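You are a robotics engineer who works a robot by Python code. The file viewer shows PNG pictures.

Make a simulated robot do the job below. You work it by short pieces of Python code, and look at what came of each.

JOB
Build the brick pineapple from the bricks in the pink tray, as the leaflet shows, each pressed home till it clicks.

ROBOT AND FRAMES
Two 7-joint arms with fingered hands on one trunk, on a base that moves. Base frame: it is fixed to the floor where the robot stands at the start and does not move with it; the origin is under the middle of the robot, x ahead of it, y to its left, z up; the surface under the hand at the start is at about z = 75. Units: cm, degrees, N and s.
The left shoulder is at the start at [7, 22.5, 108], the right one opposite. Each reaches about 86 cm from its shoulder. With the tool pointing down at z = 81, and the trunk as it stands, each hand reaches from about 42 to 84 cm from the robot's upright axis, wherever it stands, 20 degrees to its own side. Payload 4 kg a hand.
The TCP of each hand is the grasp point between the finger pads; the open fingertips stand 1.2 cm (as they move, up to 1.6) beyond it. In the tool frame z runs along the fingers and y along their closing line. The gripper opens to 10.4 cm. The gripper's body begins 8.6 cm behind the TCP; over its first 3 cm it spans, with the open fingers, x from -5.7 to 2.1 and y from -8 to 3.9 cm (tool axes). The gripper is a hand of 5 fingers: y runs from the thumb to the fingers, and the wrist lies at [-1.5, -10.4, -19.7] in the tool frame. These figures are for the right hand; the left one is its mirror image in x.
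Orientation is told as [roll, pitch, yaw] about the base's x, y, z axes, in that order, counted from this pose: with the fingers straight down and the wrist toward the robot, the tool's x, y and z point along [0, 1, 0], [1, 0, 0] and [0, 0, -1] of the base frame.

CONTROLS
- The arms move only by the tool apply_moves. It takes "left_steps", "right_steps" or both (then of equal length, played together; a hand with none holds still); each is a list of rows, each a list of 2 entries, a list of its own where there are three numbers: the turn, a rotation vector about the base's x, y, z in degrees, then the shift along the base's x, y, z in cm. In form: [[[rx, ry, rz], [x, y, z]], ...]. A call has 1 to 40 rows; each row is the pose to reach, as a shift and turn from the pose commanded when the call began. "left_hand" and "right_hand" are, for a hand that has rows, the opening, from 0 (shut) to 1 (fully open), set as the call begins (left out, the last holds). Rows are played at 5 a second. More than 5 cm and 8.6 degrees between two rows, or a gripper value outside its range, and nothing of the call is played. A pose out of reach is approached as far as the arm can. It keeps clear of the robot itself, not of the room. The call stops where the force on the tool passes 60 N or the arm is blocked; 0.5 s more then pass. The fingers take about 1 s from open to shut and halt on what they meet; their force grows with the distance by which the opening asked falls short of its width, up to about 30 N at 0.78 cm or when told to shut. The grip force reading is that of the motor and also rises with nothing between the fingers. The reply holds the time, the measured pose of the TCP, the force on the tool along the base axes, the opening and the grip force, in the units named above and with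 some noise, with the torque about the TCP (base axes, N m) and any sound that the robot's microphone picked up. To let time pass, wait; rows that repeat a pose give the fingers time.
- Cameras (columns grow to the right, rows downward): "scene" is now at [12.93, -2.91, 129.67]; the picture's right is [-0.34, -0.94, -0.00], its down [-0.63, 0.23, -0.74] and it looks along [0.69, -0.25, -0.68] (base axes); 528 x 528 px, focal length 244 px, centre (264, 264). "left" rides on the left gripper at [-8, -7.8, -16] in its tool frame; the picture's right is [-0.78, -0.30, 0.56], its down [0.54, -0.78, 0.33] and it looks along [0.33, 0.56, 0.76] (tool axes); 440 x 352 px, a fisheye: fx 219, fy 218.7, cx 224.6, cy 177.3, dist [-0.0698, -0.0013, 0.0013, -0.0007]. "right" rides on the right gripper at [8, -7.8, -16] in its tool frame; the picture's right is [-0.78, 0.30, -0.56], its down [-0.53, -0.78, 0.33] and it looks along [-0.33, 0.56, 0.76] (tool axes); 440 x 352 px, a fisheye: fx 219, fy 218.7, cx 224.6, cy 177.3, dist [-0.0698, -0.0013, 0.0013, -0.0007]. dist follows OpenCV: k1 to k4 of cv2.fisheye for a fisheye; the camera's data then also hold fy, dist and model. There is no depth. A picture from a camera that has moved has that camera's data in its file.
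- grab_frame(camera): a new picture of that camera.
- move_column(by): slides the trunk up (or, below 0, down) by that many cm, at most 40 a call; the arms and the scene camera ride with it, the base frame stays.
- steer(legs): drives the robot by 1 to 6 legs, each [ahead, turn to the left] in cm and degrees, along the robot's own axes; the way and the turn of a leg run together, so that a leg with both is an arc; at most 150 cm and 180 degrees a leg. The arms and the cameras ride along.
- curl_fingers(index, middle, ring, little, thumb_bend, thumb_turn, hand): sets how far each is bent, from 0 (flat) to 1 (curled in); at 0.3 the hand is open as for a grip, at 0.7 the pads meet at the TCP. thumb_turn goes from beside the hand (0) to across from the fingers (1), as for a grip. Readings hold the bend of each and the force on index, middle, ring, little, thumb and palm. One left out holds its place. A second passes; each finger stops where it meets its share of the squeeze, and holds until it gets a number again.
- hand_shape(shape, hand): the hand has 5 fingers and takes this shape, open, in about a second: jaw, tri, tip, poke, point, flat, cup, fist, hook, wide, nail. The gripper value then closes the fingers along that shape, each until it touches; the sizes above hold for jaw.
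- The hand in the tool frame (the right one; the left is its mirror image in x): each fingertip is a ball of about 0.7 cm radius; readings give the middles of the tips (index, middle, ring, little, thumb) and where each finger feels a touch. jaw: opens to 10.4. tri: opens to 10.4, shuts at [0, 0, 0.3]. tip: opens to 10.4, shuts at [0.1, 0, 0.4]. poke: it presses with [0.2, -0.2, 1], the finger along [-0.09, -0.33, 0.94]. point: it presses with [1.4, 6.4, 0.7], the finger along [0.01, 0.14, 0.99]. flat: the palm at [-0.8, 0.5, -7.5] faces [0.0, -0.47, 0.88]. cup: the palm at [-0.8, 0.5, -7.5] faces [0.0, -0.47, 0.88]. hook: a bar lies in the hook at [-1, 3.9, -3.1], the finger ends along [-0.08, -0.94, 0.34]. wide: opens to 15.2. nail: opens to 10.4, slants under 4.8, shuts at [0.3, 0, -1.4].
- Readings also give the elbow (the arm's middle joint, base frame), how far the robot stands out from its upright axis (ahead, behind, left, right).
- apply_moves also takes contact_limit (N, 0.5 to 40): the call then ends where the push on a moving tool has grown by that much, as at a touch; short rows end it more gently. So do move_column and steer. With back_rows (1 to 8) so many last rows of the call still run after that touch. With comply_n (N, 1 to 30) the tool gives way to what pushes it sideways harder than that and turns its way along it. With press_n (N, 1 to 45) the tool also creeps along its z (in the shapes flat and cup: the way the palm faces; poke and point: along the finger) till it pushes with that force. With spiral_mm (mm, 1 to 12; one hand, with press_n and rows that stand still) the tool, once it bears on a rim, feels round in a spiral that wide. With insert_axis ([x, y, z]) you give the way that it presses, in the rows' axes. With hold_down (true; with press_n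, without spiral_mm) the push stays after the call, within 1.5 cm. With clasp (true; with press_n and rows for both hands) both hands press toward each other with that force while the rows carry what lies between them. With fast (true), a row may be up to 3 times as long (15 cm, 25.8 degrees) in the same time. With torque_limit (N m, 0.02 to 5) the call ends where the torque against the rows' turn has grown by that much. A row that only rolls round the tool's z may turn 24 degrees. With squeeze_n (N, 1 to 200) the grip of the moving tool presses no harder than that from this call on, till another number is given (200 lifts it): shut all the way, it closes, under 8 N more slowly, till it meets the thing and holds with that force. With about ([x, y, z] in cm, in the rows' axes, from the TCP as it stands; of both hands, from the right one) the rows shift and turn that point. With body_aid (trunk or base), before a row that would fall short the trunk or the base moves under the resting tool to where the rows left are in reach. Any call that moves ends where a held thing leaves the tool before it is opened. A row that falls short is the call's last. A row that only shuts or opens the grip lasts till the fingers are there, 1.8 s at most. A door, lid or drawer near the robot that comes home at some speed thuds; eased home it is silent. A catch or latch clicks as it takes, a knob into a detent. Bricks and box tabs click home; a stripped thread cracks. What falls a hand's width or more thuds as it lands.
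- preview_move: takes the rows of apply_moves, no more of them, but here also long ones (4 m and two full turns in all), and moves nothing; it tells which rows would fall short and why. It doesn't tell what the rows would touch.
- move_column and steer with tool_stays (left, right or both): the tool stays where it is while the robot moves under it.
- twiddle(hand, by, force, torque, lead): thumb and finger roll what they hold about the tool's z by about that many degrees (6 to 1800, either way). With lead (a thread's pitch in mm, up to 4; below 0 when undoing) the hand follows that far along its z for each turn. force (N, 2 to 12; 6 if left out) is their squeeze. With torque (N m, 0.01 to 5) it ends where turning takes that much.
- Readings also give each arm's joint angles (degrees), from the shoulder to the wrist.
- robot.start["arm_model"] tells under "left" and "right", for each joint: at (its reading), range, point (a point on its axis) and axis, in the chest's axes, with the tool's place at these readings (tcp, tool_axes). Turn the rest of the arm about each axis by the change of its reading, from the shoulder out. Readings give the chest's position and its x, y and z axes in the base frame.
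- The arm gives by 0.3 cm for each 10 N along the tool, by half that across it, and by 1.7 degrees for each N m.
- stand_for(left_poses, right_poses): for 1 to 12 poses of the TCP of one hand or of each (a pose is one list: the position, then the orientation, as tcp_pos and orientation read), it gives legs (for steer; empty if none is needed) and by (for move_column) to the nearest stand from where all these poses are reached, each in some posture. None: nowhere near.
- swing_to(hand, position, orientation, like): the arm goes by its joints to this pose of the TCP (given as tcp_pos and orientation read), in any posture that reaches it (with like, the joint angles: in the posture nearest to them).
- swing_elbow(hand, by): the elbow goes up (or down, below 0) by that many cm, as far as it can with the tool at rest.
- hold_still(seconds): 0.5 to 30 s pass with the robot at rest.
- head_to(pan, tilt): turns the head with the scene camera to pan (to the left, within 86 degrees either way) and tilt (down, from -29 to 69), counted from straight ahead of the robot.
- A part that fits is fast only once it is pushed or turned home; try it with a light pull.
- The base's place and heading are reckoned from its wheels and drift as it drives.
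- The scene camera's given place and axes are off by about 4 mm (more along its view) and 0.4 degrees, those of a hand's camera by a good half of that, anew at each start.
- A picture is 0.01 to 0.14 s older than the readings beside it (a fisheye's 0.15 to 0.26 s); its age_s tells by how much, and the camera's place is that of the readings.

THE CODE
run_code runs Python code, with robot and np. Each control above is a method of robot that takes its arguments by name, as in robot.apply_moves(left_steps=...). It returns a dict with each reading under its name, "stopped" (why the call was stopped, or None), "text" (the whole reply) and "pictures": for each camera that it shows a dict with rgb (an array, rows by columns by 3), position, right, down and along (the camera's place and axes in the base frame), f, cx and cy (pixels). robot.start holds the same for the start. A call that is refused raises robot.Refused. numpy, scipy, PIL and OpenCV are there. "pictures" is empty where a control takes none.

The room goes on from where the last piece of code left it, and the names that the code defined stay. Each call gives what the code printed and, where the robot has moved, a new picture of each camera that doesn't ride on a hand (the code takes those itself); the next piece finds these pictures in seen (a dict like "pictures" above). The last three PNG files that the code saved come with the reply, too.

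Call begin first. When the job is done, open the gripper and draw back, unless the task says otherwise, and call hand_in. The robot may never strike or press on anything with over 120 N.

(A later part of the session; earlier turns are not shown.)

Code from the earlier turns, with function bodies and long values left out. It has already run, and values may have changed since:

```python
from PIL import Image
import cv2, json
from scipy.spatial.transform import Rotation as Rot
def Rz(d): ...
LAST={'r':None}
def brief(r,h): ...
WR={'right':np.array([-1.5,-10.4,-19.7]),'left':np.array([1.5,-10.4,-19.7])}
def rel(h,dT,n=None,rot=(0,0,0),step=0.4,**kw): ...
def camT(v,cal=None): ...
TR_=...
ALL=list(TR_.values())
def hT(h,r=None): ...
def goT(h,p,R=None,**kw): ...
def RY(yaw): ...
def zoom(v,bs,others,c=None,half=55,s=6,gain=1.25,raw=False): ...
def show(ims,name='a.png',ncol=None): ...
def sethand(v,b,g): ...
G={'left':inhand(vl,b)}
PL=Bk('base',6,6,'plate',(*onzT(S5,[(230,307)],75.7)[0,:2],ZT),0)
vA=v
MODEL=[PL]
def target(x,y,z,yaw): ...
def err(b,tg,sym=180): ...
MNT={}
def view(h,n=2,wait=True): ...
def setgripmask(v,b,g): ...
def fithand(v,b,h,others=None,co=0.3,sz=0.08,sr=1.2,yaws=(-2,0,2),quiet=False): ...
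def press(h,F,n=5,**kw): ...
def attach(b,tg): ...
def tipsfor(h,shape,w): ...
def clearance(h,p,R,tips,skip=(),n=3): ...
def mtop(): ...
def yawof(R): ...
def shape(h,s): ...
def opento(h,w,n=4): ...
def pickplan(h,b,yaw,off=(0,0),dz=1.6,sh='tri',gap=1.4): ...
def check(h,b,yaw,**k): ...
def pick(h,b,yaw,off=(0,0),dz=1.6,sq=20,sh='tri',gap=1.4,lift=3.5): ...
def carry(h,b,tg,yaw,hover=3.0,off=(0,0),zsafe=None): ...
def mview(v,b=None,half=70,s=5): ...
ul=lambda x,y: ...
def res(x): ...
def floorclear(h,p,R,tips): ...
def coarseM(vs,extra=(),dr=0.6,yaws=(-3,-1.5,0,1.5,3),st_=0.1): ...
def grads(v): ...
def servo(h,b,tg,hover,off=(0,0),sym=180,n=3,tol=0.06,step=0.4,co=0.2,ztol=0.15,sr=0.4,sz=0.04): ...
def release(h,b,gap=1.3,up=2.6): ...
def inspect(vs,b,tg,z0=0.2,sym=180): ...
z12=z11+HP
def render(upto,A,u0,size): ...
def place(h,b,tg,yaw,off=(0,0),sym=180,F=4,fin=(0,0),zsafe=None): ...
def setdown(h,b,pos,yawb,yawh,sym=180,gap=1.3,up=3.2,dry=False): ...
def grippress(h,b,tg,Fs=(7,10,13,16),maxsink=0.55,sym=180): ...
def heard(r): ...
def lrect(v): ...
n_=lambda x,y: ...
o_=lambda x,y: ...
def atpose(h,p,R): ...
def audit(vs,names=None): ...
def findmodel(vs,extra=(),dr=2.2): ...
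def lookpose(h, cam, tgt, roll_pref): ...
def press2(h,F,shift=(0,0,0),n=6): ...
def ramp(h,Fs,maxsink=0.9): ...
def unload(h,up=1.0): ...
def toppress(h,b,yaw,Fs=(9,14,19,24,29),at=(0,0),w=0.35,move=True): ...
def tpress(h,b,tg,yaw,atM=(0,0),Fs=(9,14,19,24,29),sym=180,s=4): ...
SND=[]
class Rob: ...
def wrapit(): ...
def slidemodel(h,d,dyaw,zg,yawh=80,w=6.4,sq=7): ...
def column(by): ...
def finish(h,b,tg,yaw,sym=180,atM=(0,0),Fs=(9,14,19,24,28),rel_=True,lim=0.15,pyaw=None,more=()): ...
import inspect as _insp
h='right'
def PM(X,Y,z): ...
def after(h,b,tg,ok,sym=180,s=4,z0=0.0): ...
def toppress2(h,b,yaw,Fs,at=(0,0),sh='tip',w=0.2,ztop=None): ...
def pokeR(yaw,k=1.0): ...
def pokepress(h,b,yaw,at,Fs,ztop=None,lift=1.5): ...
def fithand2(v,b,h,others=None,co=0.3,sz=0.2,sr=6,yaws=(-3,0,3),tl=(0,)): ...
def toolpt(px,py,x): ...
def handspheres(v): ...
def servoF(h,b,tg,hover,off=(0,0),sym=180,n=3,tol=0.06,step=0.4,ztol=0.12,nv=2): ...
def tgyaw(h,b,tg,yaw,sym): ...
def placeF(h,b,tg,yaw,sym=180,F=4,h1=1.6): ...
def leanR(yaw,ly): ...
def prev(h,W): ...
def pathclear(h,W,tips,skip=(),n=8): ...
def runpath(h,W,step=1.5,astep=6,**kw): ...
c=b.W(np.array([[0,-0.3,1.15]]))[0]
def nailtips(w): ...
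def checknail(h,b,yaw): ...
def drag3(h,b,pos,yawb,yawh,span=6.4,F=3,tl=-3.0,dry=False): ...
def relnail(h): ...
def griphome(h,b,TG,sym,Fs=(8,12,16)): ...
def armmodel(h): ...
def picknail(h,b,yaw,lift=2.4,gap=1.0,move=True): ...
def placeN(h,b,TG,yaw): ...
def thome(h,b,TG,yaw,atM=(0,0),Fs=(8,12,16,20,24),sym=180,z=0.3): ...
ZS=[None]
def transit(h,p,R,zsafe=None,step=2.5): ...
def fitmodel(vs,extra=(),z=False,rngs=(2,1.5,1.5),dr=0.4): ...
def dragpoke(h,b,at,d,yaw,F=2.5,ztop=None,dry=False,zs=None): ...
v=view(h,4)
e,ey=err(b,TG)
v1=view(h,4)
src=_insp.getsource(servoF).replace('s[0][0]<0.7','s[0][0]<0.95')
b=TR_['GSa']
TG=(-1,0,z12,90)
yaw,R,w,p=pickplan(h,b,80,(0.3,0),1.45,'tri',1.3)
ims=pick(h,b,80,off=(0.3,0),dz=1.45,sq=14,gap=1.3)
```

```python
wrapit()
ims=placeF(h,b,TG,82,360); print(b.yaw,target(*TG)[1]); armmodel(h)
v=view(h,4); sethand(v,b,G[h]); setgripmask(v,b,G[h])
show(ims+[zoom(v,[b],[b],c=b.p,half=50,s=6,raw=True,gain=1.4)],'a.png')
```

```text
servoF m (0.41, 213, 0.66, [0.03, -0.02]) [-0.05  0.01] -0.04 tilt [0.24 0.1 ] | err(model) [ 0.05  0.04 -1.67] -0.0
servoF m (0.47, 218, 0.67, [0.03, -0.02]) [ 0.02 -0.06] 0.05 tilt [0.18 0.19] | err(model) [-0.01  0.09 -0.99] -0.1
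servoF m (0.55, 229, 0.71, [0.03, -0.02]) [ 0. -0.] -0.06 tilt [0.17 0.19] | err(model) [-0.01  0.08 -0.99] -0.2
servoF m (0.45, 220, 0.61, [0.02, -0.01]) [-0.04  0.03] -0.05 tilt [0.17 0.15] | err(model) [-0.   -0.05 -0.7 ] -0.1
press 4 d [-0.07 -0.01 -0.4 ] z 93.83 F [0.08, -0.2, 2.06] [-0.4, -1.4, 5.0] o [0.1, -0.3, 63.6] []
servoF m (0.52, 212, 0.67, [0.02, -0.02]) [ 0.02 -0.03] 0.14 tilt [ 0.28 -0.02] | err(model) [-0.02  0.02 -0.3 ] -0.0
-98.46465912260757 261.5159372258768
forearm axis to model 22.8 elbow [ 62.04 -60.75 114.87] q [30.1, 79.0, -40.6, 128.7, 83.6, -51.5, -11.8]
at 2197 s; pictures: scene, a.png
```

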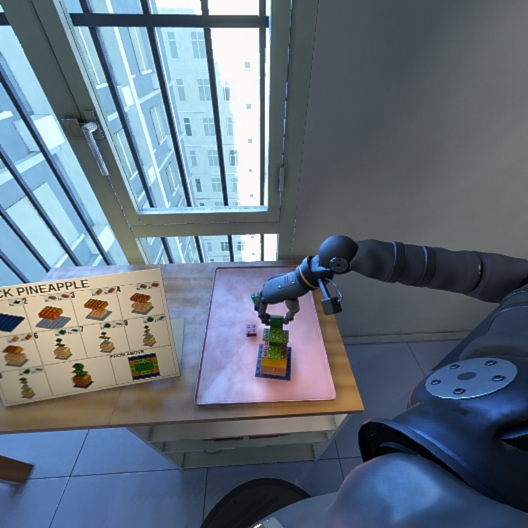

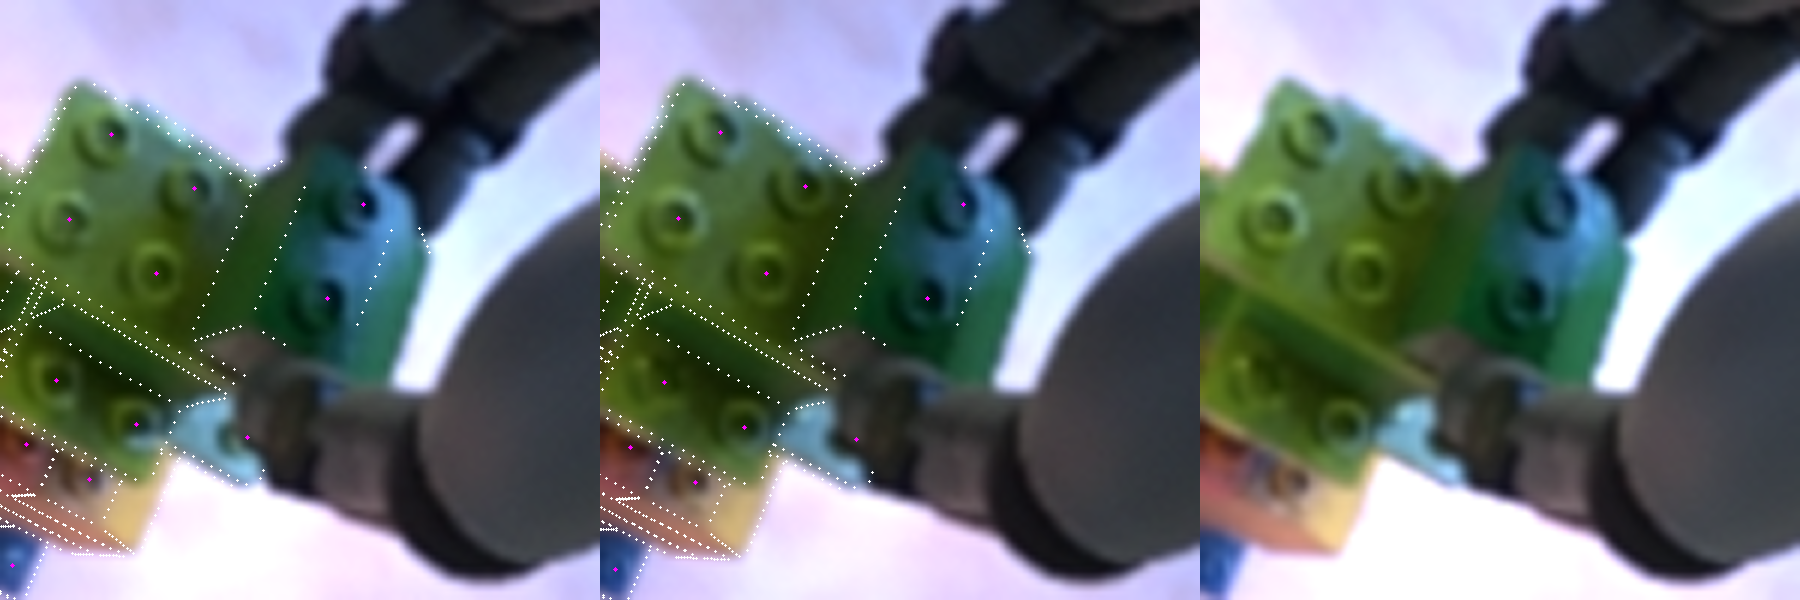

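```python
wrapit()
ok,ims,v1=griphome(h,b,TG,360,Fs=(8,11,14))
show(ims,'a.png')
```

```text
press 8 d [ 0.    0.05 -0.05] z 93.79 F [-0.3, -0.79, 6.85] [0.4, -0.4, 6.5] o [-0.3, -0.2, 63.1] []
press 11 d [-0.2   0.08 -0.17] z 93.62 F [-0.21, -0.49, 9.07] [-1.2, -1.4, 10.3] o [-0.3, -0.3, 63.2] []
press 14 d [ 0.2   0.02 -0.11] z 93.51 F [-0.03, -0.52, 12.27] [-0.8, -1.0, 13.6] o [-0.4, -0.4, 63.2] []
inspect m ((0.5, 209, 0.74, [0.04, -0.03]), array([ 0.01, -0.12,  0.  ]), 0.35) b (np.float64(0.24), 93) offset(model) [0.08 0.13 0.23] tilt [-0.86 -1.2 ] dyaw -0.4
False []
at 2208 s; pictures: scene, a.png
```

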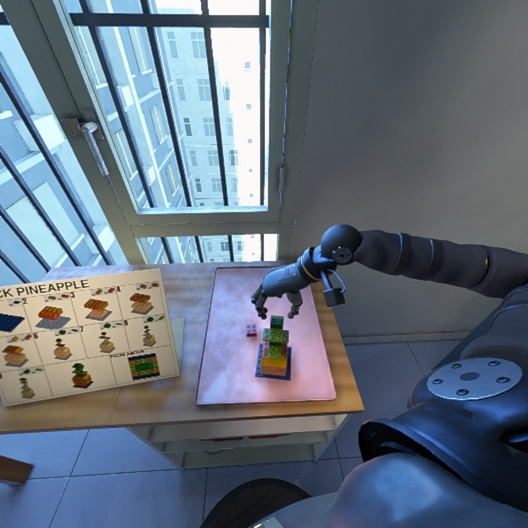

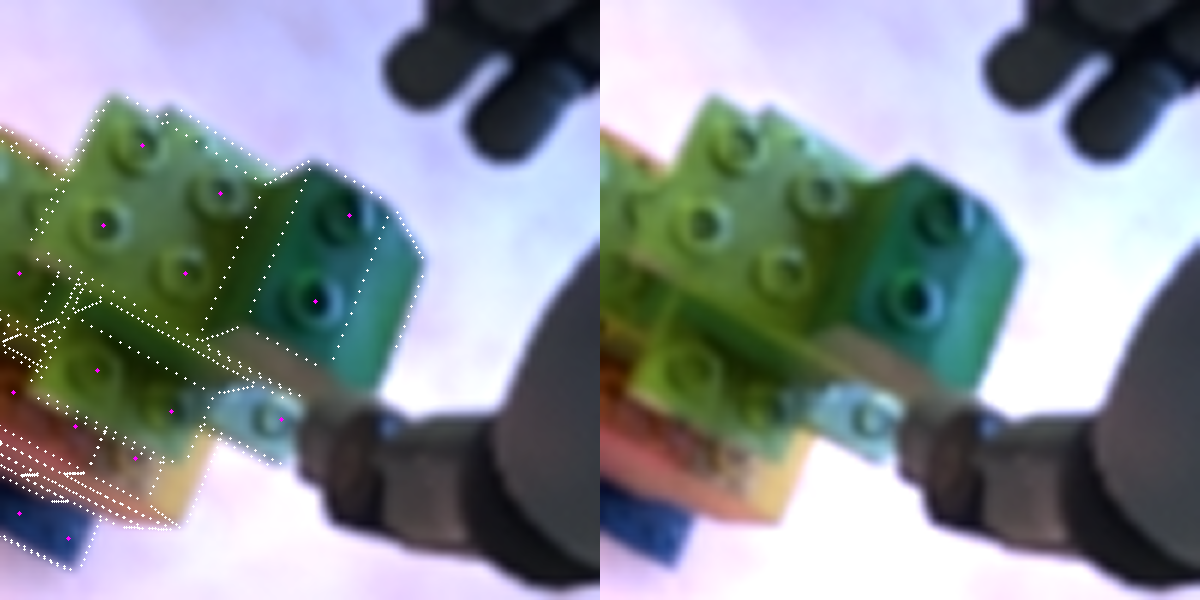

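```python
wrapit()
p,y=target(*TG); b.p=p+[0,0,0.08]; b.R=Rz(y)
rel(h,[0,0,1.5],step=0.75)
print(prev(h,[(b.p+[0,0,5],pokeR(82)),(b.p+[0,0,2.8],pokeR(82))]))
ok=pokepress(h,b,82,(0,-0.25),(8,12,16,20),lift=3.0)
v=view(h,4); p,y=target(*TG); b.p=p; coarseM([v],ALL,1.0,yaws=np.arange(-6,6.1,1.5),st_=0.125); d=inspect([v],b,TG,0.0,360)
if ok: attach(b,TG)
show([mview(v,b,half=50,s=6),zoom(v,[b],[b],c=b.p,half=50,s=6,raw=True,gain=1.4)],'a.png')
```

```text
every row is in reach
  press 4 d [ 0.13  0.02 -1.05] z 94.9 F(T) [ 0.13 -0.32  0.85]  
  press 8 d [0.04 0.08 0.  ] z 94.9 F(T) [0.55 0.11 6.38]  
  press 12 d [-0.01 -0.04  0.  ] z 94.9 F(T) [ 1.22 -1.53 10.88]  
   >> heard click at 2221.2 in apply_moves
  press 16 d [-0.16 -0.03 -0.14] z 94.76 F(T) [ 1.18 -0.96 16.23] heard: click 
tip(local) [ 0.03 -0.19  2.33] ff 18.7
sounds [(2221.2, 'apply_moves', 'click')]
inspect m ((0.25, 245, 0.29, [0.03, -0.01]), array([-0.02,  0.01,  0.  ]), 0.11) b (np.float64(0.22), 104) offset(model) [-0.05 -0.03 -0.02] tilt [-0.09 -0.11] dyaw 0.9
at 2227 s; pictures: scene, a.png
```

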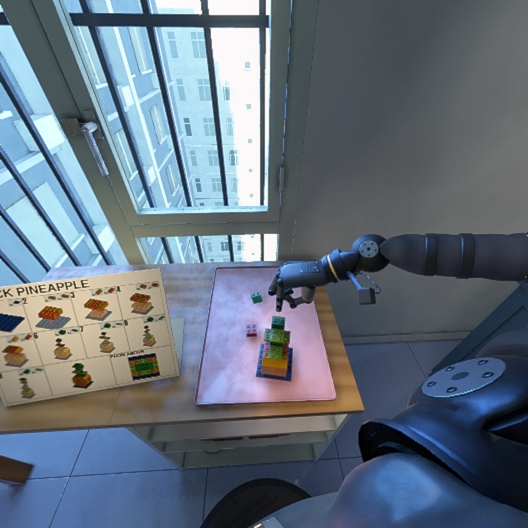

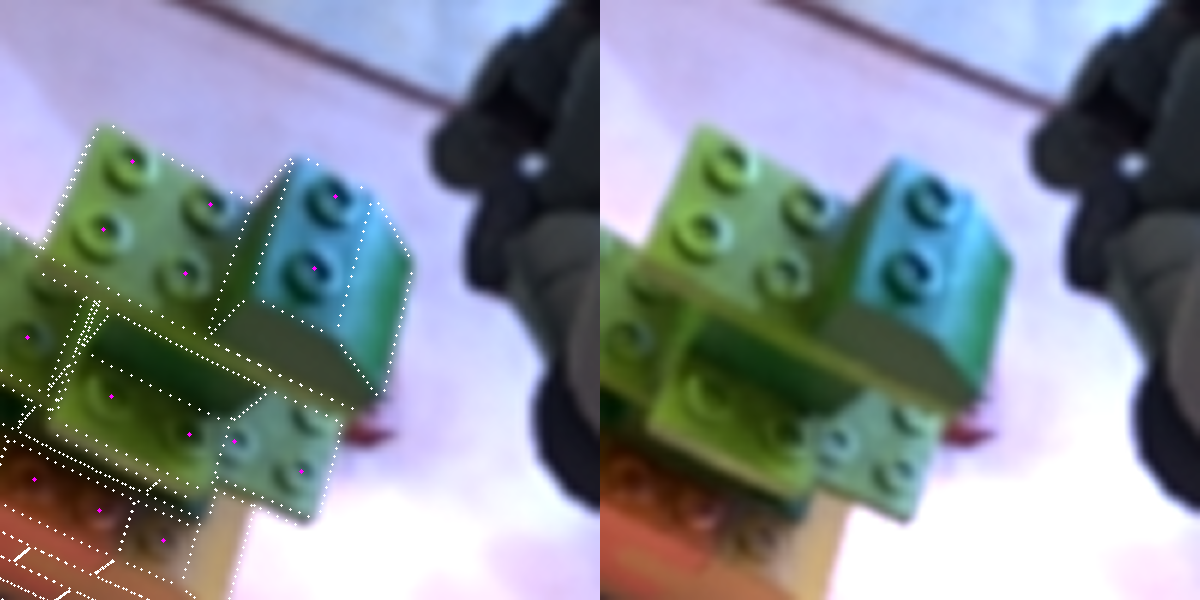

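```python
wrapit()
b=TR_['GSb']; TG=(1,0,z12,-90)
p0,R0=hT(h); runpath(h,[(p0+[4,0,1.5],pokeR(85)),(np.array([86,-18,99.]),RY(95))]); shape(h,'tri'); opento(h,4.5,6)
check(h,b,108,dz=1.45,off=(-0.3,0),gap=1.3)
yaw,R,w,p=pickplan(h,b,108,(-0.3,0),1.45,'tri',1.3)
W=[(np.array([p[0]-2,p[1],92.]),R),(p+[0,0,3.6],R),(p,R)]
print(prev(h,W),pathclear(h,W,tipsfor(h,'tri',4.5),[b]))
```

```text
GSb right 109 w 3.2 [(8.73, 'R2'), (10.9, 'rim'), (12.72, 'GSa')] every row is in reach
every row is in reach [(12.01, 'GSa'), (9.46, 'R2'), (8.73, 'R2')]
at 2234 s; pictures: scene
```

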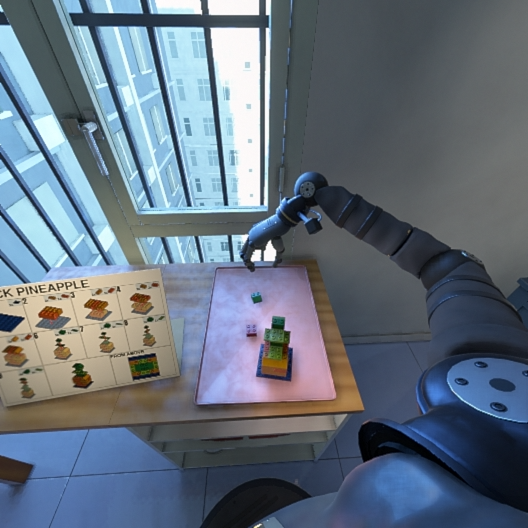

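```python
wrapit()
runpath(h,W[:1],step=2); armmodel(h); runpath(h,W[1:2]); armmodel(h)
ZS[0]=80.3
try: ims=pick(h,b,108,off=(-0.3,0),dz=1.45,sq=14,gap=1.3)
finally: ZS[0]=None
armmodel(h)
v=view(h,4); g_=G[h]; fithand(v,b,h); print(g_[0])
show(ims+[zoom(v,[b],[b],s=4)],'a.png')
```

```text
forearm axis to model 21.8 elbow [ 72.02 -43.79 108.66] q [58.1, 44.0, -47.3, 65.5, 96.1, -83.3, -69.3]
forearm axis to model 16.2 elbow [ 71.76 -38.85 105.89] q [54.9, 34.7, -49.6, 44.2, 94.7, -77.0, -85.9]
look (np.float64(0.22), 82) [0.19 0.04 0.  ] 108.0 open 4.45
gripped (np.float64(0.36), 42) [0.28 0.   1.55] yaw off 0.7 w 2.64 [7.6, 6.7, 0.0, 0.1, 14.2, 0.0]
inhand (np.float64(0.1), 47) [ 0.31 -0.07  1.53] tilt [-0.33  0.57] yaw 107.01
forearm axis to model 16.1 elbow [ 71.75 -38.71 105.81] q [54.5, 34.5, -48.1, 43.7, 94.0, -77.1, -86.1]
inhand (np.float64(0.11), 47) [ 0.3  -0.06  1.53] tilt [-0.27  0.56] yaw 107.1
[ 0.31 -0.07  1.53]
at 2247 s; pictures: scene, a.png
```

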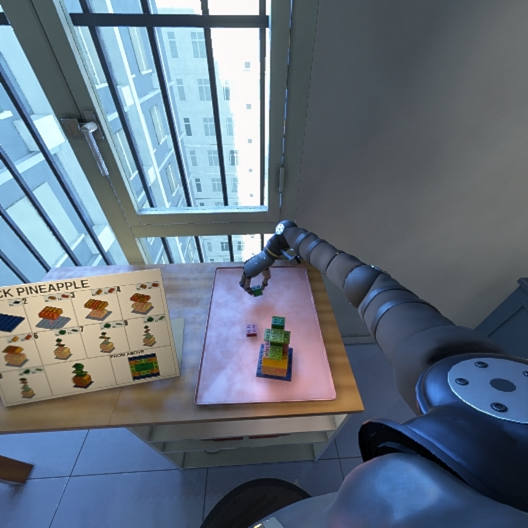

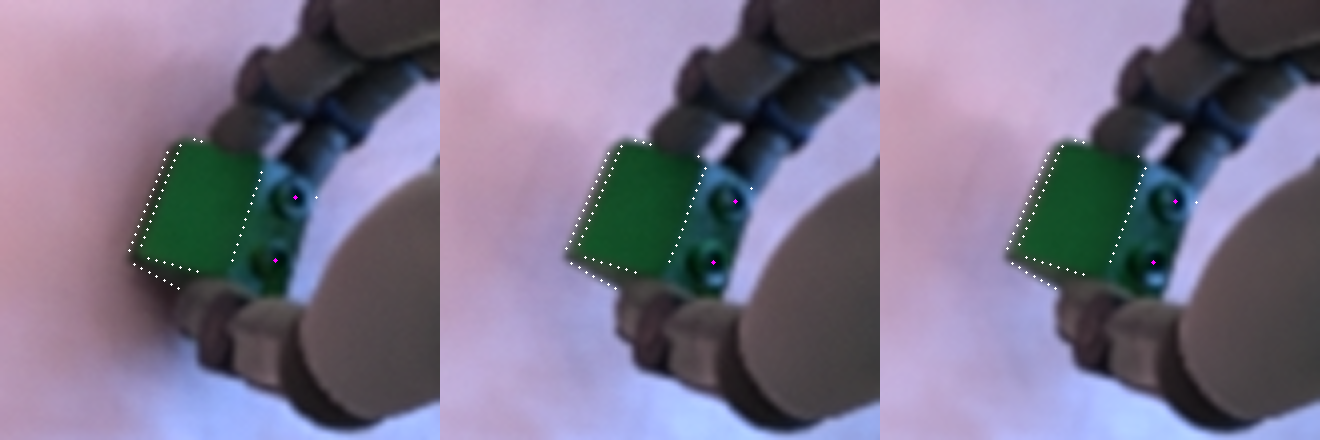

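```python
wrapit()
pt,yt=target(*TG); print(prev(h,[(np.array([90,-17,98.2]),RY(100)),(pt+[0,0,6],RY(82))]))
runpath(h,[(np.array([92,-16,90.]),RY(105)),(np.array([88,-17,98.2]),RY(98))],step=2)
carry(h,b,TG,82,3.0,(0.3,0),zsafe=98.0)
v=servoF(h,b,TG,2.7,(0.3,0),360,n=1,tol=0.1); im0=mview(v,b,half=50,s=6)
v=servoF(h,b,TG,0.75,(0.2,0),360,n=1)
v=servoF(h,b,TG,0.65,(0.0,0),360,n=2); im1=mview(v,b,half=50,s=6)
r,ex=press(h,4,6); v=servoF(h,b,TG,0,sym=360,n=0); armmodel(h)
show([im0,im1,mview(v,b,half=50,s=6),zoom(v,[b],[b],c=b.p,half=50,s=6,raw=True,gain=1.4)],'a.png',2)
```

```text
every row is in reach
servoF m (0.48, 177, 0.61, [0.01, -0.01]) [0.13 0.01] 0.04 tilt [-0.62  0.89] | err(model) [-0.29 -0.   -2.97] 0.4
servoF m (0.66, 175, 0.7, [0.02, -0.02]) [ 0.01 -0.01] 0.08 tilt [-0.55  0.92] | err(model) [-0.25  0.01 -2.59] -0.1
servoF m (0.7, 177, 0.69, [0.02, -0.01]) [0.   0.01] 0.07 tilt [-0.55  0.92] | err(model) [-0.25  0.   -2.59] 0.0
servoF m (0.54, 143, 0.63, [0.01, -0.01]) [-0.01  0.04] -0.26 tilt [-0.54  0.93] | err(model) [-0.25  0.04 -0.83] -0.3
servoF m (0.57, 152, 0.66, [0.02, -0.01]) [-0.    0.01] -0.02 tilt [-0.54  0.93] | err(model) [-0.25  0.02 -0.84] -0.3
servoF m (0.61, 151, 0.63, [0.02, -0.01]) [ 0.03 -0.06] -0.09 tilt [-0.55  0.9 ] | err(model) [-0.02 -0.02 -0.62] 0.1
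press 4 d [-0.12 -0.13 -0.37] z 93.88 F [0.12, -0.03, 1.74] [1.8, 1.5, 3.6] o [0.2, 0.1, 62.0] []
servoF m (0.6, 152, 0.64, [0.02, -0.01]) [-0.12 -0.05] 0.32 tilt [-0.37  0.87] | err(model) [ 0.    0.   -0.22] 0.4
forearm axis to model 21.1 elbow [ 62.08 -61.28 116.18] q [33.2, 82.0, -46.1, 134.6, 78.6, -49.0, -3.8]
at 2261 s; pictures: scene, a.png
```

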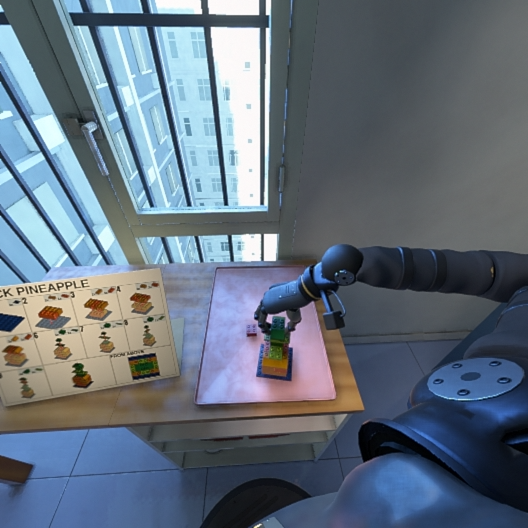

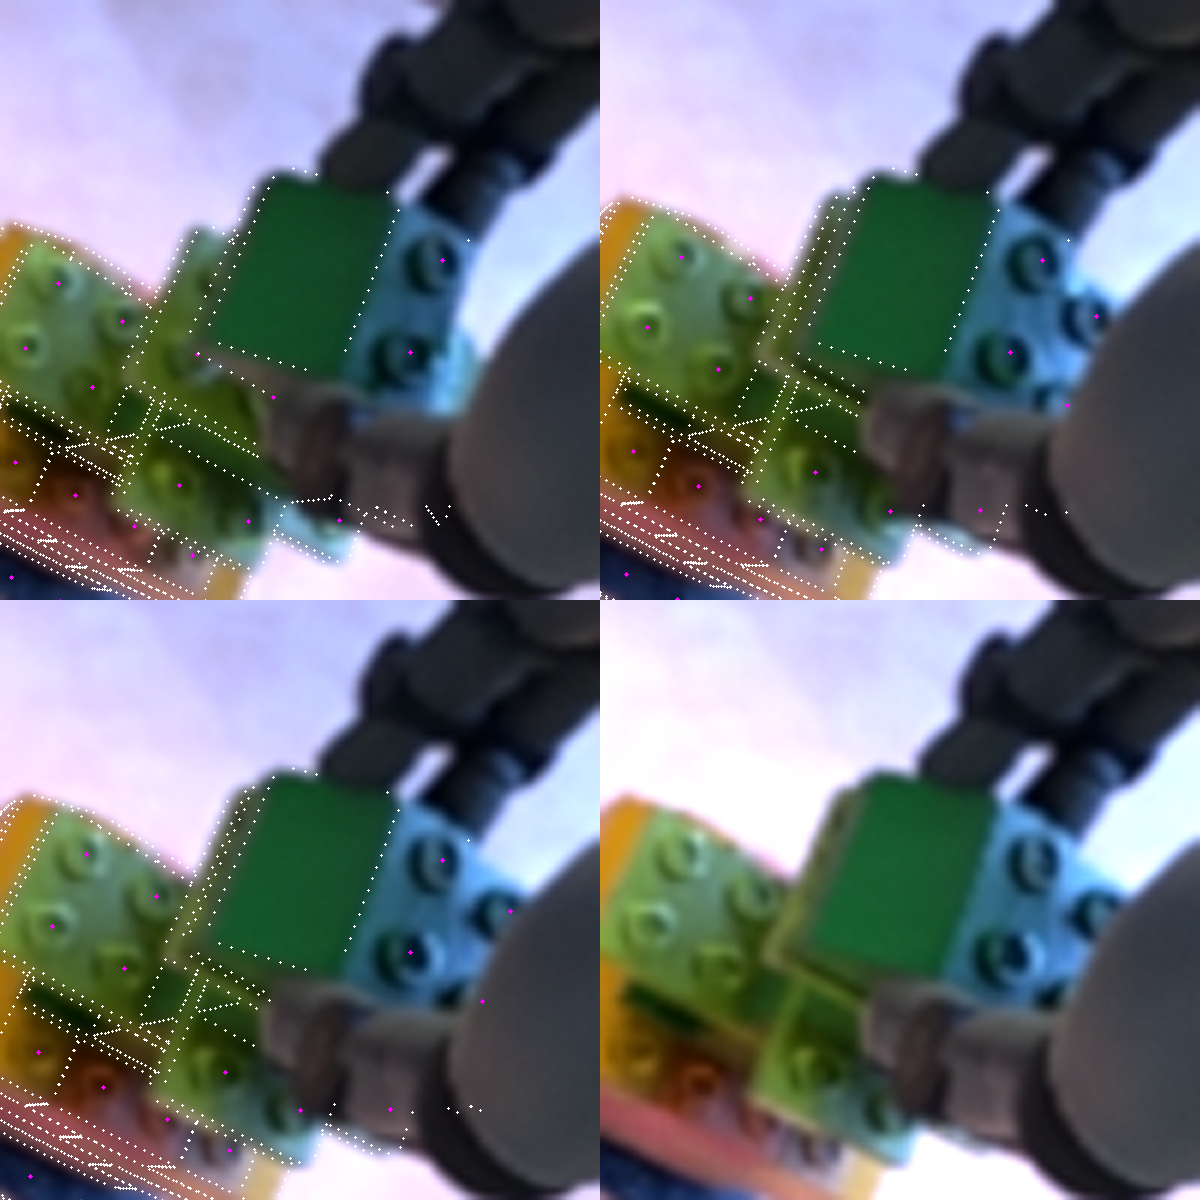

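```python
wrapit()
ok,ims,v1=griphome(h,b,TG,360,Fs=(8,11,14))
show(ims,'a.png')
```

```text
press 8 d [0.05 0.14 0.  ] z 93.88 F [0.6, -0.09, 6.96] [-0.5, -0.8, 8.3] o [0.1, 0.1, 62.0] []
press 11 d [ 0.01 -0.03 -0.09] z 93.79 F [0.48, -0.38, 9.4] [-0.1, 0.2, 10.2] o [-0.2, 0.1, 62.0] []
   >> heard click at 2264.5 in apply_moves
press 14 d [ 0.01  0.08 -0.34] z 93.45 F [-0.07, -0.31, 11.38] [-1.5, 0.7, 13.2] o [-0.2, 0.0, 62.0] ['heard: click']
inspect m ((0.51, 160, 0.67, [0.01, -0.03]), array([0.04, 0.07, 0.  ]), 0.44) b (np.float64(0.43), 83) offset(model) [0.15 0.05 0.04] tilt [-0.1   5.33] dyaw 2.0
True [(2264.5, 'apply_moves', 'click')]
at 2272 s; pictures: scene, a.png
```

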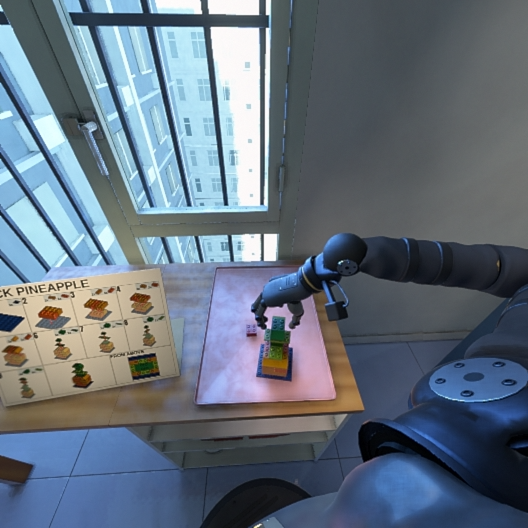

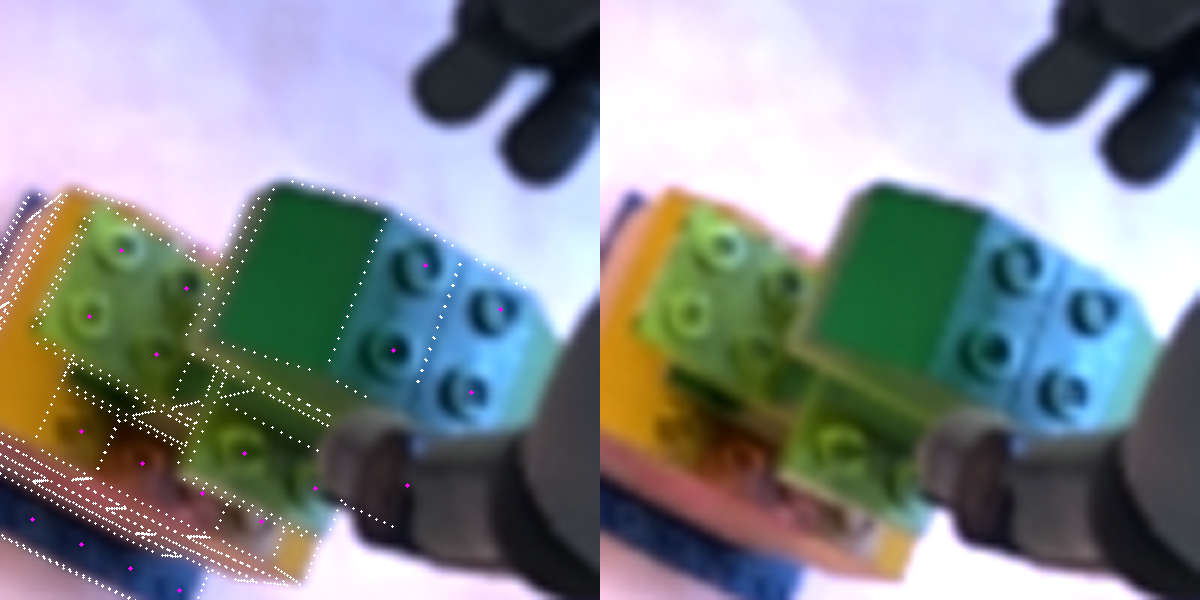

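```python
wrapit()
print(SND); print([x.name for x in MODEL],[x.name for x in ALL])
rel(h,[0,0,2],step=1)
tC,RC=MNT[h]; print(tC,RC)
def camPose(C,L,left=24,roll=0):
    f=(L-C)/np.linalg.norm(L-C); r_=np.cross(f,[0,0,1]); r_/=np.linalg.norm(r_); d_=np.cross(f,r_)
    Rc=np.c_[r_,d_,f]@Rot.from_rotvec([0,0,roll],degrees=True).as_matrix()@Rot.from_rotvec([0,left,0],degrees=True).as_matrix()
    R=Rc@RC.T; return C-R@tC,R
L=PL.p+[0,0,8.5]
for C in ([68,-43,90],[66,-44,88],[58,-38,90]):
  for roll in (0,-30,-60):
    p,R=camPose(np.array(C,float),L,28,roll); W=[(np.array([78,-33,100.]),RY(80)),(p+[0,0,6],R),(p,R)]
    print(C,roll,p.round(1),R[:,2].round(2),round(yawof(R)),clearance(h,p,R,tipsfor(h,'tri',3),[],1),floorclear(h,p,R,tipsfor(h,'tri',3)),prev(h,W)[:90])
```

```text
[(1233.4, 'apply_moves', 'click'), (1299.7, 'apply_moves', 'click'), (1355.3, 'apply_moves', 'click'), (1416.7, 'apply_moves', 'click'), (1558.6, 'apply_moves', 'click'), (1679.7, 'apply_moves', 'click'), (1723.7, 'apply_moves', 'click'), (1849.9, 'apply_moves', 'click'), (1914.2, 'hold_still', 'click'), (1987.1, 'apply_moves', 'click'), (2048.2, 'apply_moves', 'click'), (2162.3, 'apply_moves', 'click'), (2221.2, 'apply_moves', 'click'), (2264.5, 'apply_moves', 'click')]
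['base', 'O4a', 'Y4a', 'O4b', 'Y4b', 'Y4c', 'O3b', 'Y3a', 'Y3b', 'O3a', 'O4c', 'YSa', 'YSb', 'GP', 'G2a', 'L6', 'G2b', 'L4a', 'G2c', 'L4b', 'GSa', 'GSb'] ['R2']
[  8.05  -7.87 -16.07] [[-0.78 -0.53 -0.33]
 [ 0.3  -0.78  0.56]
 [-0.56  0.33  0.76]]
[68, -43, 90] 0 [ 78.9 -28.8  82.1] [-0.01  0.82 -0.57] 38 [(4.0, 'YSa')] 4.27 every row is in reach
[68, -43, 90] -30 [ 79.7 -27.6  86.7] [ 0.17  0.79 -0.59] 75 [(3.77, 'L6')] 8.59 every row is in reach
[68, -43, 90] -60 [ 78.  -26.1  91.1] [ 0.34  0.79 -0.52] 118 [(1.82, 'GSa')] 11.84 every row is in reach
[66, -44, 88] 0 [ 78.1 -30.   81.6] [ 0.06  0.87 -0.49] 30 [(4.32, 'YSa')] 3.14 every row is in reach
[66, -44, 88] -30 [ 78.9 -29.3  86.4] [ 0.24  0.83 -0.51] 70 [(4.57, 'L6')] 7.72 every row is in reach
[66, -44, 88] -60 [ 77.2 -28.2  90.8] [ 0.41  0.8  -0.44] 117 [(3.11, 'GSa')] 9.7 every row is in reach
[58, -38, 90] 0 [ 74.5 -31.1  81.9] [ 0.39  0.72 -0.57] 8 [(4.35, 'YSa')] 4.15 every row is in reach
[58, -38, 90] -30 [ 75.8 -30.4  86.6] [ 0.53  0.6  -0.59] 46 [(4.69, 'L6')] 8.46 every row is in reach
[58, -38, 90] -60 [ 75.  -28.3  90.9] [ 0.68  0.51 -0.52] 88 [(2.33, 'GSa')] 11.86 every row is in reach
at 2273 s; pictures: scene
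```

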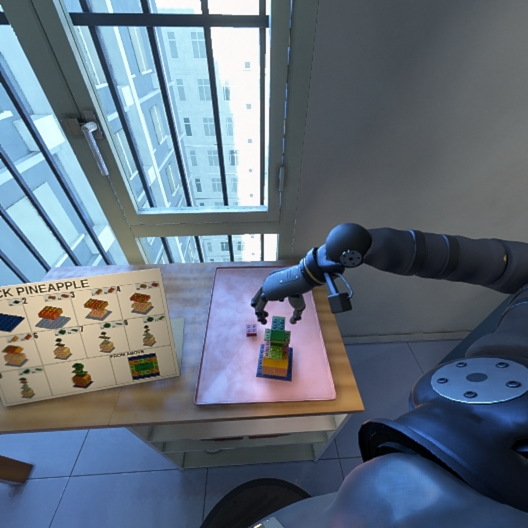

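```python
wrapit()
opento(h,1.0,5)
p,R=camPose(np.array([66,-44,88.]),L,28,-30)
W=[(np.array([79,-32,100.]),RY(80)),(p+[0,-1,8],R),(p,R)]
print(pathclear(h,W,tipsfor(h,'tri',1)),prev(h,W)); print('wrist',p+R@WR[h])
runpath(h,W,step=1.8,astep=5); armmodel(h)
vA=view(h,6); print(fitmodel([vA],ALL))
c=PL.p+[0,0,9]
show([zoom(vA,MODEL,MODEL,c=c,half=110,s=4),zoom(vA,MODEL,MODEL,c=c,half=110,s=4,raw=True,gain=1.4)],'a.png')
```

```text
[(2.93, 'GSa'), (6.78, 'GSa'), (4.7, 'YSa')] every row is in reach
wrist [ 73.81 -51.03  87.39]
right T [ 78.89 -30.45  94.83] o [2.8, -55.4, 51.4] F [0.0, -0.4, 0.3] w 0.8 stop None {}
  err 0.47 4.0
Traceback (most recent call last):
  File "code204", line 6, in <module>
    runpath(h,W,step=1.8,astep=5); armmodel(h)
    ~~~~~~~^^^^^^^^^^^^^^^^^^^^^^
  File "code164", line 10, in runpath
    goT(h,p,R,quiet=True,step=step,astep=astep,**kw); atpose(h,p,R)
                                                      ~~~~~~^^^^^^^
  File "code100", line 4, in atpose
    assert not LAST['r']['stopped'] and e<0.8 and ea<2.5,('fell short',e,ea,LAST['r']['stopped'])
           ^^^^^^^^^^^^^^^^^^^^^^^^^^^^^^^^^^^^^^^^^^^^^
AssertionError: ('fell short', np.float64(0.4717495201644047), np.float64(4.038383928741842), None)
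at 2282 s; pictures: scene
```

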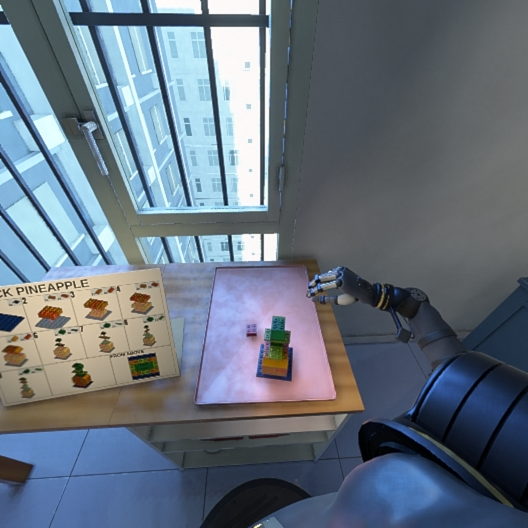

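```python
wrapit()
vA=view(h,6); armmodel(h); print(camT(vA)[0],fitmodel([vA],ALL))
c=PL.p+[0,0,9]
show([zoom(vA,MODEL,MODEL,c=c,half=100,s=4),zoom(vA,MODEL,MODEL,c=c,half=100,s=4,raw=True,gain=1.4)],'a.png')
p0,R0=hT(h); print(prev(h,[(p0+[0,0,-4],R0),(p0+[0,0,-8],R0)]))
```

```text
forearm axis to model 28.6 elbow [ 42.94 -56.    95.38] q [155.7, 146.5, -146.6, 103.7, 130.0, -63.3, -82.2]
[ 65.92 -45.15  97.78] ((0.24, 461, 0.32, [0.02, -0.01]), array([-0.03, -0.03,  0.  ]), -0.22)
right hand would fall short: row 1, 2 (row 1: joint 2, 3 at its end (1 is at the shoulder); short by 3.8 cm and 0.0 degrees; another posture of the arm reaches the last pose; with body_aid the robot looks for a place from which the rows are in reach)
at 2283 s; pictures: scene, a.png
```

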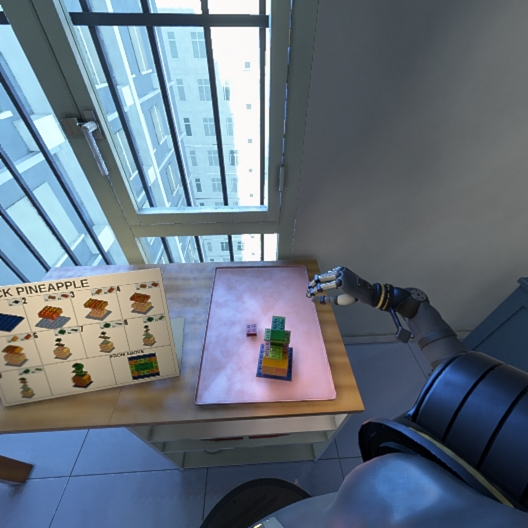

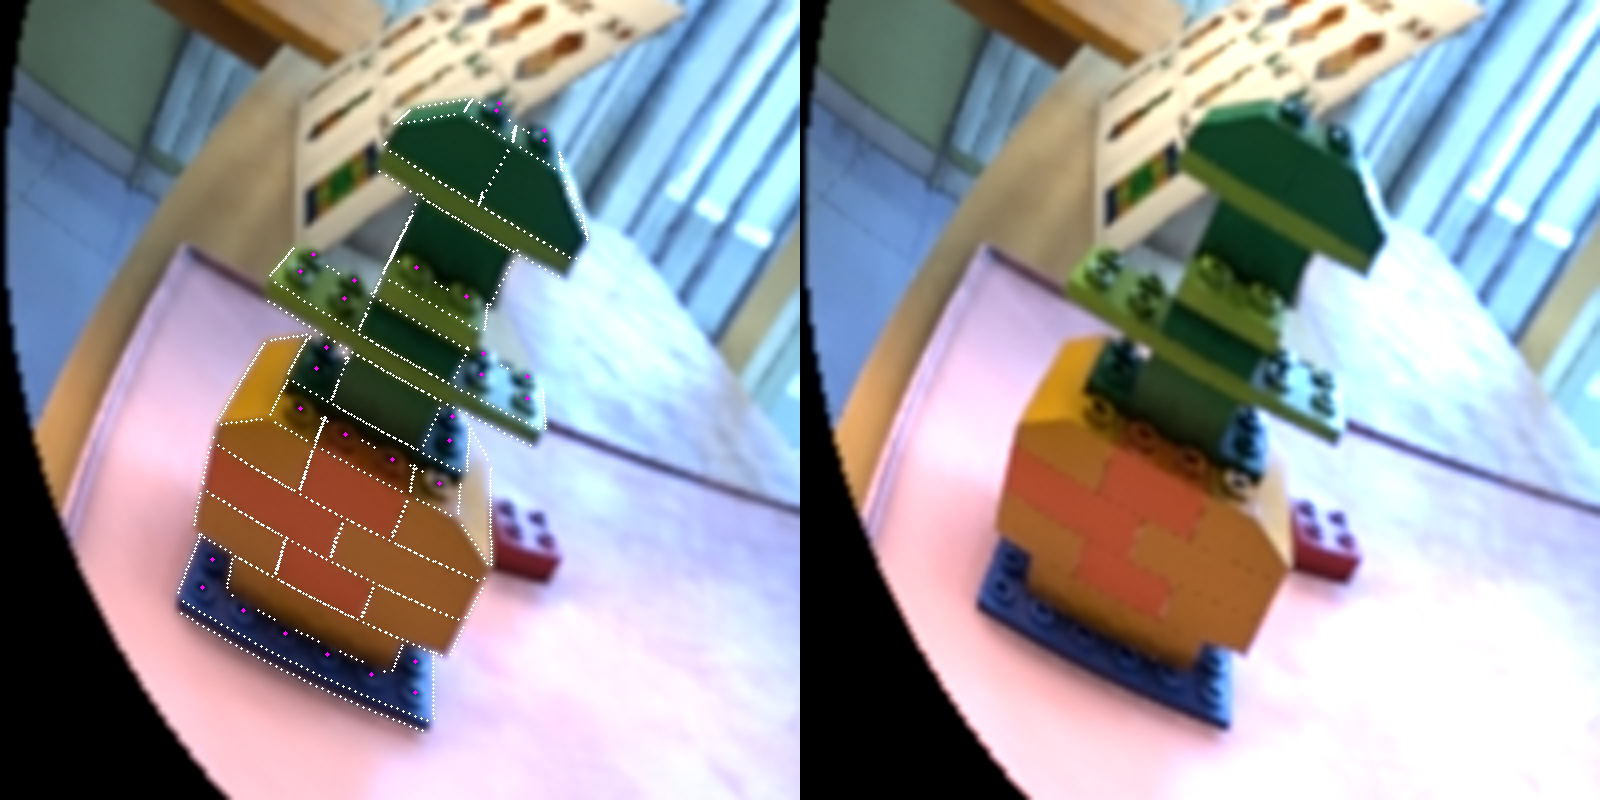

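```python
wrapit()
p0,R0=hT(h)
W=[(p0+[0,-2,4],R0),(np.array([80,-34,103.]),RY(75))]
print(prev(h,W),pathclear(h,W,tipsfor(h,'tri',1)))
goT(h,*W[0],quiet=True,step=1.2); armmodel(h)
goT(h,*W[1],quiet=True,step=1.2,astep=4); armmodel(h); brief(LAST['r'],h)
```

```text
every row is in reach [(7.14, 'GSa'), (10.19, 'GSa')]
forearm axis to model 31.8 elbow [ 43.45 -60.01  99.14] q [148.9, 139.1, -142.7, 106.3, 138.6, -59.7, -82.1]
forearm axis to model 35.5 elbow [ 55.89 -65.   117.8 ] q [125.4, 99.6, -117.5, 115.6, 107.0, -66.9, -31.8]
right T [ 80.1  -33.93 102.88] o [-0.1, -0.1, 55.6] F [0.0, -0.3, -0.1] w 0.8 stop None {}
at 2287 s; pictures: scene
```

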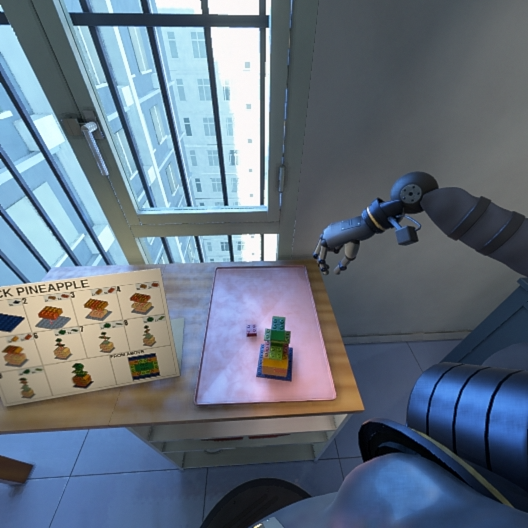

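```python
import linecache,re
keys=sorted([k for k in linecache.cache if k.startswith('code')],key=lambda k:int(k[4:]))
print(keys[0],keys[-1],len(keys))
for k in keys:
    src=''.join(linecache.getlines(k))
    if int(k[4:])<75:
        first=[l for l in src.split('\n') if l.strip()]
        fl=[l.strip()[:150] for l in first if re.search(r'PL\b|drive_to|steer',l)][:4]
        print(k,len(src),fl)
s0=robot.start['pictures']['scene']
Image.fromarray(cv2.resize(s0['rgb'],None,fx=2.5,fy=2.5,interpolation=cv2.INTER_CUBIC)).save('a.png')
```

```text
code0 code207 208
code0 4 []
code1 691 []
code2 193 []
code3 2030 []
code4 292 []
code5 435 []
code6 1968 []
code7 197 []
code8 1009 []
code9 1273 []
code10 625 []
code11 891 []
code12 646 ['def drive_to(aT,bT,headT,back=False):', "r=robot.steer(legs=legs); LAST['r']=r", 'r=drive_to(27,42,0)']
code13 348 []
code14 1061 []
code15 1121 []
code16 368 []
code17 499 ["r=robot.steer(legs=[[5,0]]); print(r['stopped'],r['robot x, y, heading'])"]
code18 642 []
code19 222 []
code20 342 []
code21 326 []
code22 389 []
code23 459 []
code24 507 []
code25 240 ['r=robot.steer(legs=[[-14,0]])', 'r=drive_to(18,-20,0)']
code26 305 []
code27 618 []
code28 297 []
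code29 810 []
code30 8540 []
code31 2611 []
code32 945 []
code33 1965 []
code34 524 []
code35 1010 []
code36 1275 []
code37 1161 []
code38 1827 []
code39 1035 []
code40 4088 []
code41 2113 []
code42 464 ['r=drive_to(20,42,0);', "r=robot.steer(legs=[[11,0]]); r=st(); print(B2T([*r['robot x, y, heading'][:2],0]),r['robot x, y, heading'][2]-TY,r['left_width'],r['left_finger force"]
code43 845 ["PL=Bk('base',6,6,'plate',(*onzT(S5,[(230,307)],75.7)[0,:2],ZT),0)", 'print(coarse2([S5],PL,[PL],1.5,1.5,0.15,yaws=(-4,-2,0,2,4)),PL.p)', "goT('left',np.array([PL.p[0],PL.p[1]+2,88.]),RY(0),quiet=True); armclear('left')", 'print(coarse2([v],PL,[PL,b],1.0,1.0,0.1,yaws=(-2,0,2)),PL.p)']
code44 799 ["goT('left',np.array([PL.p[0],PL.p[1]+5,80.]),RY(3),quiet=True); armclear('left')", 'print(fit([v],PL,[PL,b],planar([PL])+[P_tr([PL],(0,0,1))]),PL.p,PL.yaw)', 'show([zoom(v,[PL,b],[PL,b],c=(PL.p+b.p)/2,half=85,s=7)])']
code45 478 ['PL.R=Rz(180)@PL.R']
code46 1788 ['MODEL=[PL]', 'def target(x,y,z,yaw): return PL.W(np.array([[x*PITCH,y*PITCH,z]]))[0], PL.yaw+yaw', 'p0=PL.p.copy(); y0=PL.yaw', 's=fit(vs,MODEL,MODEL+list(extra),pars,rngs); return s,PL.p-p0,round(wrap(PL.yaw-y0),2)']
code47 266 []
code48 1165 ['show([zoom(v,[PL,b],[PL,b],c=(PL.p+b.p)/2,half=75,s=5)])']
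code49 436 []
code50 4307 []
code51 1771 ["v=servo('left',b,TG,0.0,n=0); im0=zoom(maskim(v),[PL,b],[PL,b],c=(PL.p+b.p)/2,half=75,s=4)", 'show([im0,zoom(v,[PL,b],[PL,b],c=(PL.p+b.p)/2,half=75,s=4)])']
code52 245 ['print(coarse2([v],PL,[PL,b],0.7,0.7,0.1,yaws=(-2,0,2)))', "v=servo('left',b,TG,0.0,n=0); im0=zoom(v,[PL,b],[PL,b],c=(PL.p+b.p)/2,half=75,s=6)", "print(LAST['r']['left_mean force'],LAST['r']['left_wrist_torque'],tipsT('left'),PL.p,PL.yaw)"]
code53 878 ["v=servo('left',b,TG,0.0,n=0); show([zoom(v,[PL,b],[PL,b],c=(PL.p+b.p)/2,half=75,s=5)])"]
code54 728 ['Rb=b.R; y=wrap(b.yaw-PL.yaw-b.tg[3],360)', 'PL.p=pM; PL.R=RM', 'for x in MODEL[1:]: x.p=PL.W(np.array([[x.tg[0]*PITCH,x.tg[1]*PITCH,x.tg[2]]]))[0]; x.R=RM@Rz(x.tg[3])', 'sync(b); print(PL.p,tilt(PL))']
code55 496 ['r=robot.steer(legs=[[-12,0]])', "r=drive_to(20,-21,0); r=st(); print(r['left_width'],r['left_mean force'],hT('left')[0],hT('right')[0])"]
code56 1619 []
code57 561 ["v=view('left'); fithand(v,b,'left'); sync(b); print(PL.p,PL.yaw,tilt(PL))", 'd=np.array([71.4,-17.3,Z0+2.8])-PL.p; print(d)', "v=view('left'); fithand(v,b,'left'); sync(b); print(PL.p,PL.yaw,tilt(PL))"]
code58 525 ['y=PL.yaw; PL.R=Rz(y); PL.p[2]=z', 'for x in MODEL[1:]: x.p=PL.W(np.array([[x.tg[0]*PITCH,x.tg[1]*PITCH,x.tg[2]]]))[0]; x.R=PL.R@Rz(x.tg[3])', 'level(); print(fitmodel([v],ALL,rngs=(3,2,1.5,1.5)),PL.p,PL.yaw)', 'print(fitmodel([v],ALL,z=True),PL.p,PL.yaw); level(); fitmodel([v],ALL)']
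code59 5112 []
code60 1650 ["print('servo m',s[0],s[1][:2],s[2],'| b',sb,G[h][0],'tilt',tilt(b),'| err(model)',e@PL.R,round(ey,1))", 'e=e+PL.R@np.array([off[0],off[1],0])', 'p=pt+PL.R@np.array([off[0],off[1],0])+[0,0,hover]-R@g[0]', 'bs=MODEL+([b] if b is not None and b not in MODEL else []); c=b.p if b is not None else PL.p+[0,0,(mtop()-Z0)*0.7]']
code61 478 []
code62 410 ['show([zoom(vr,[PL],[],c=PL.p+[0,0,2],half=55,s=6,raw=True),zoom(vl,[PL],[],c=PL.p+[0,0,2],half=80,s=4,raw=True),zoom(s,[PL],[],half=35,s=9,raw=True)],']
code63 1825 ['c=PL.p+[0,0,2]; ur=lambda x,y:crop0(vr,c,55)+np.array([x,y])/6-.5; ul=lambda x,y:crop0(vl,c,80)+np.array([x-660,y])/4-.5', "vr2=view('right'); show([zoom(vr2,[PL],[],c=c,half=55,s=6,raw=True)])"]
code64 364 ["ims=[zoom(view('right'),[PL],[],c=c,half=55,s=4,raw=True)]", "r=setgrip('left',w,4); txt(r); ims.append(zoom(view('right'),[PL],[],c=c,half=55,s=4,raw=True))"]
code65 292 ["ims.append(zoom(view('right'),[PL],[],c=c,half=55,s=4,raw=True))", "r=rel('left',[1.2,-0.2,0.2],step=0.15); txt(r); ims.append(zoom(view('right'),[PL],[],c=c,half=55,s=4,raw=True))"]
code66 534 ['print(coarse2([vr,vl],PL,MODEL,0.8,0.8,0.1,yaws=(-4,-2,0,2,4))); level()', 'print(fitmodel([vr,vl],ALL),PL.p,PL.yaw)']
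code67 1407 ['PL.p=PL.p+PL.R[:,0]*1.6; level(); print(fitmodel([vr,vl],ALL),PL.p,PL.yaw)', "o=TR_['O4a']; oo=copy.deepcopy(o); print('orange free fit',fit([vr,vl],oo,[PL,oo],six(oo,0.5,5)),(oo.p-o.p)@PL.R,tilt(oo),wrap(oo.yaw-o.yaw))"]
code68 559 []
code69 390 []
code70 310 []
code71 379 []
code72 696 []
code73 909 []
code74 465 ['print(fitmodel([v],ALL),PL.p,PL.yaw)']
at 2287 s; pictures: a.png
```

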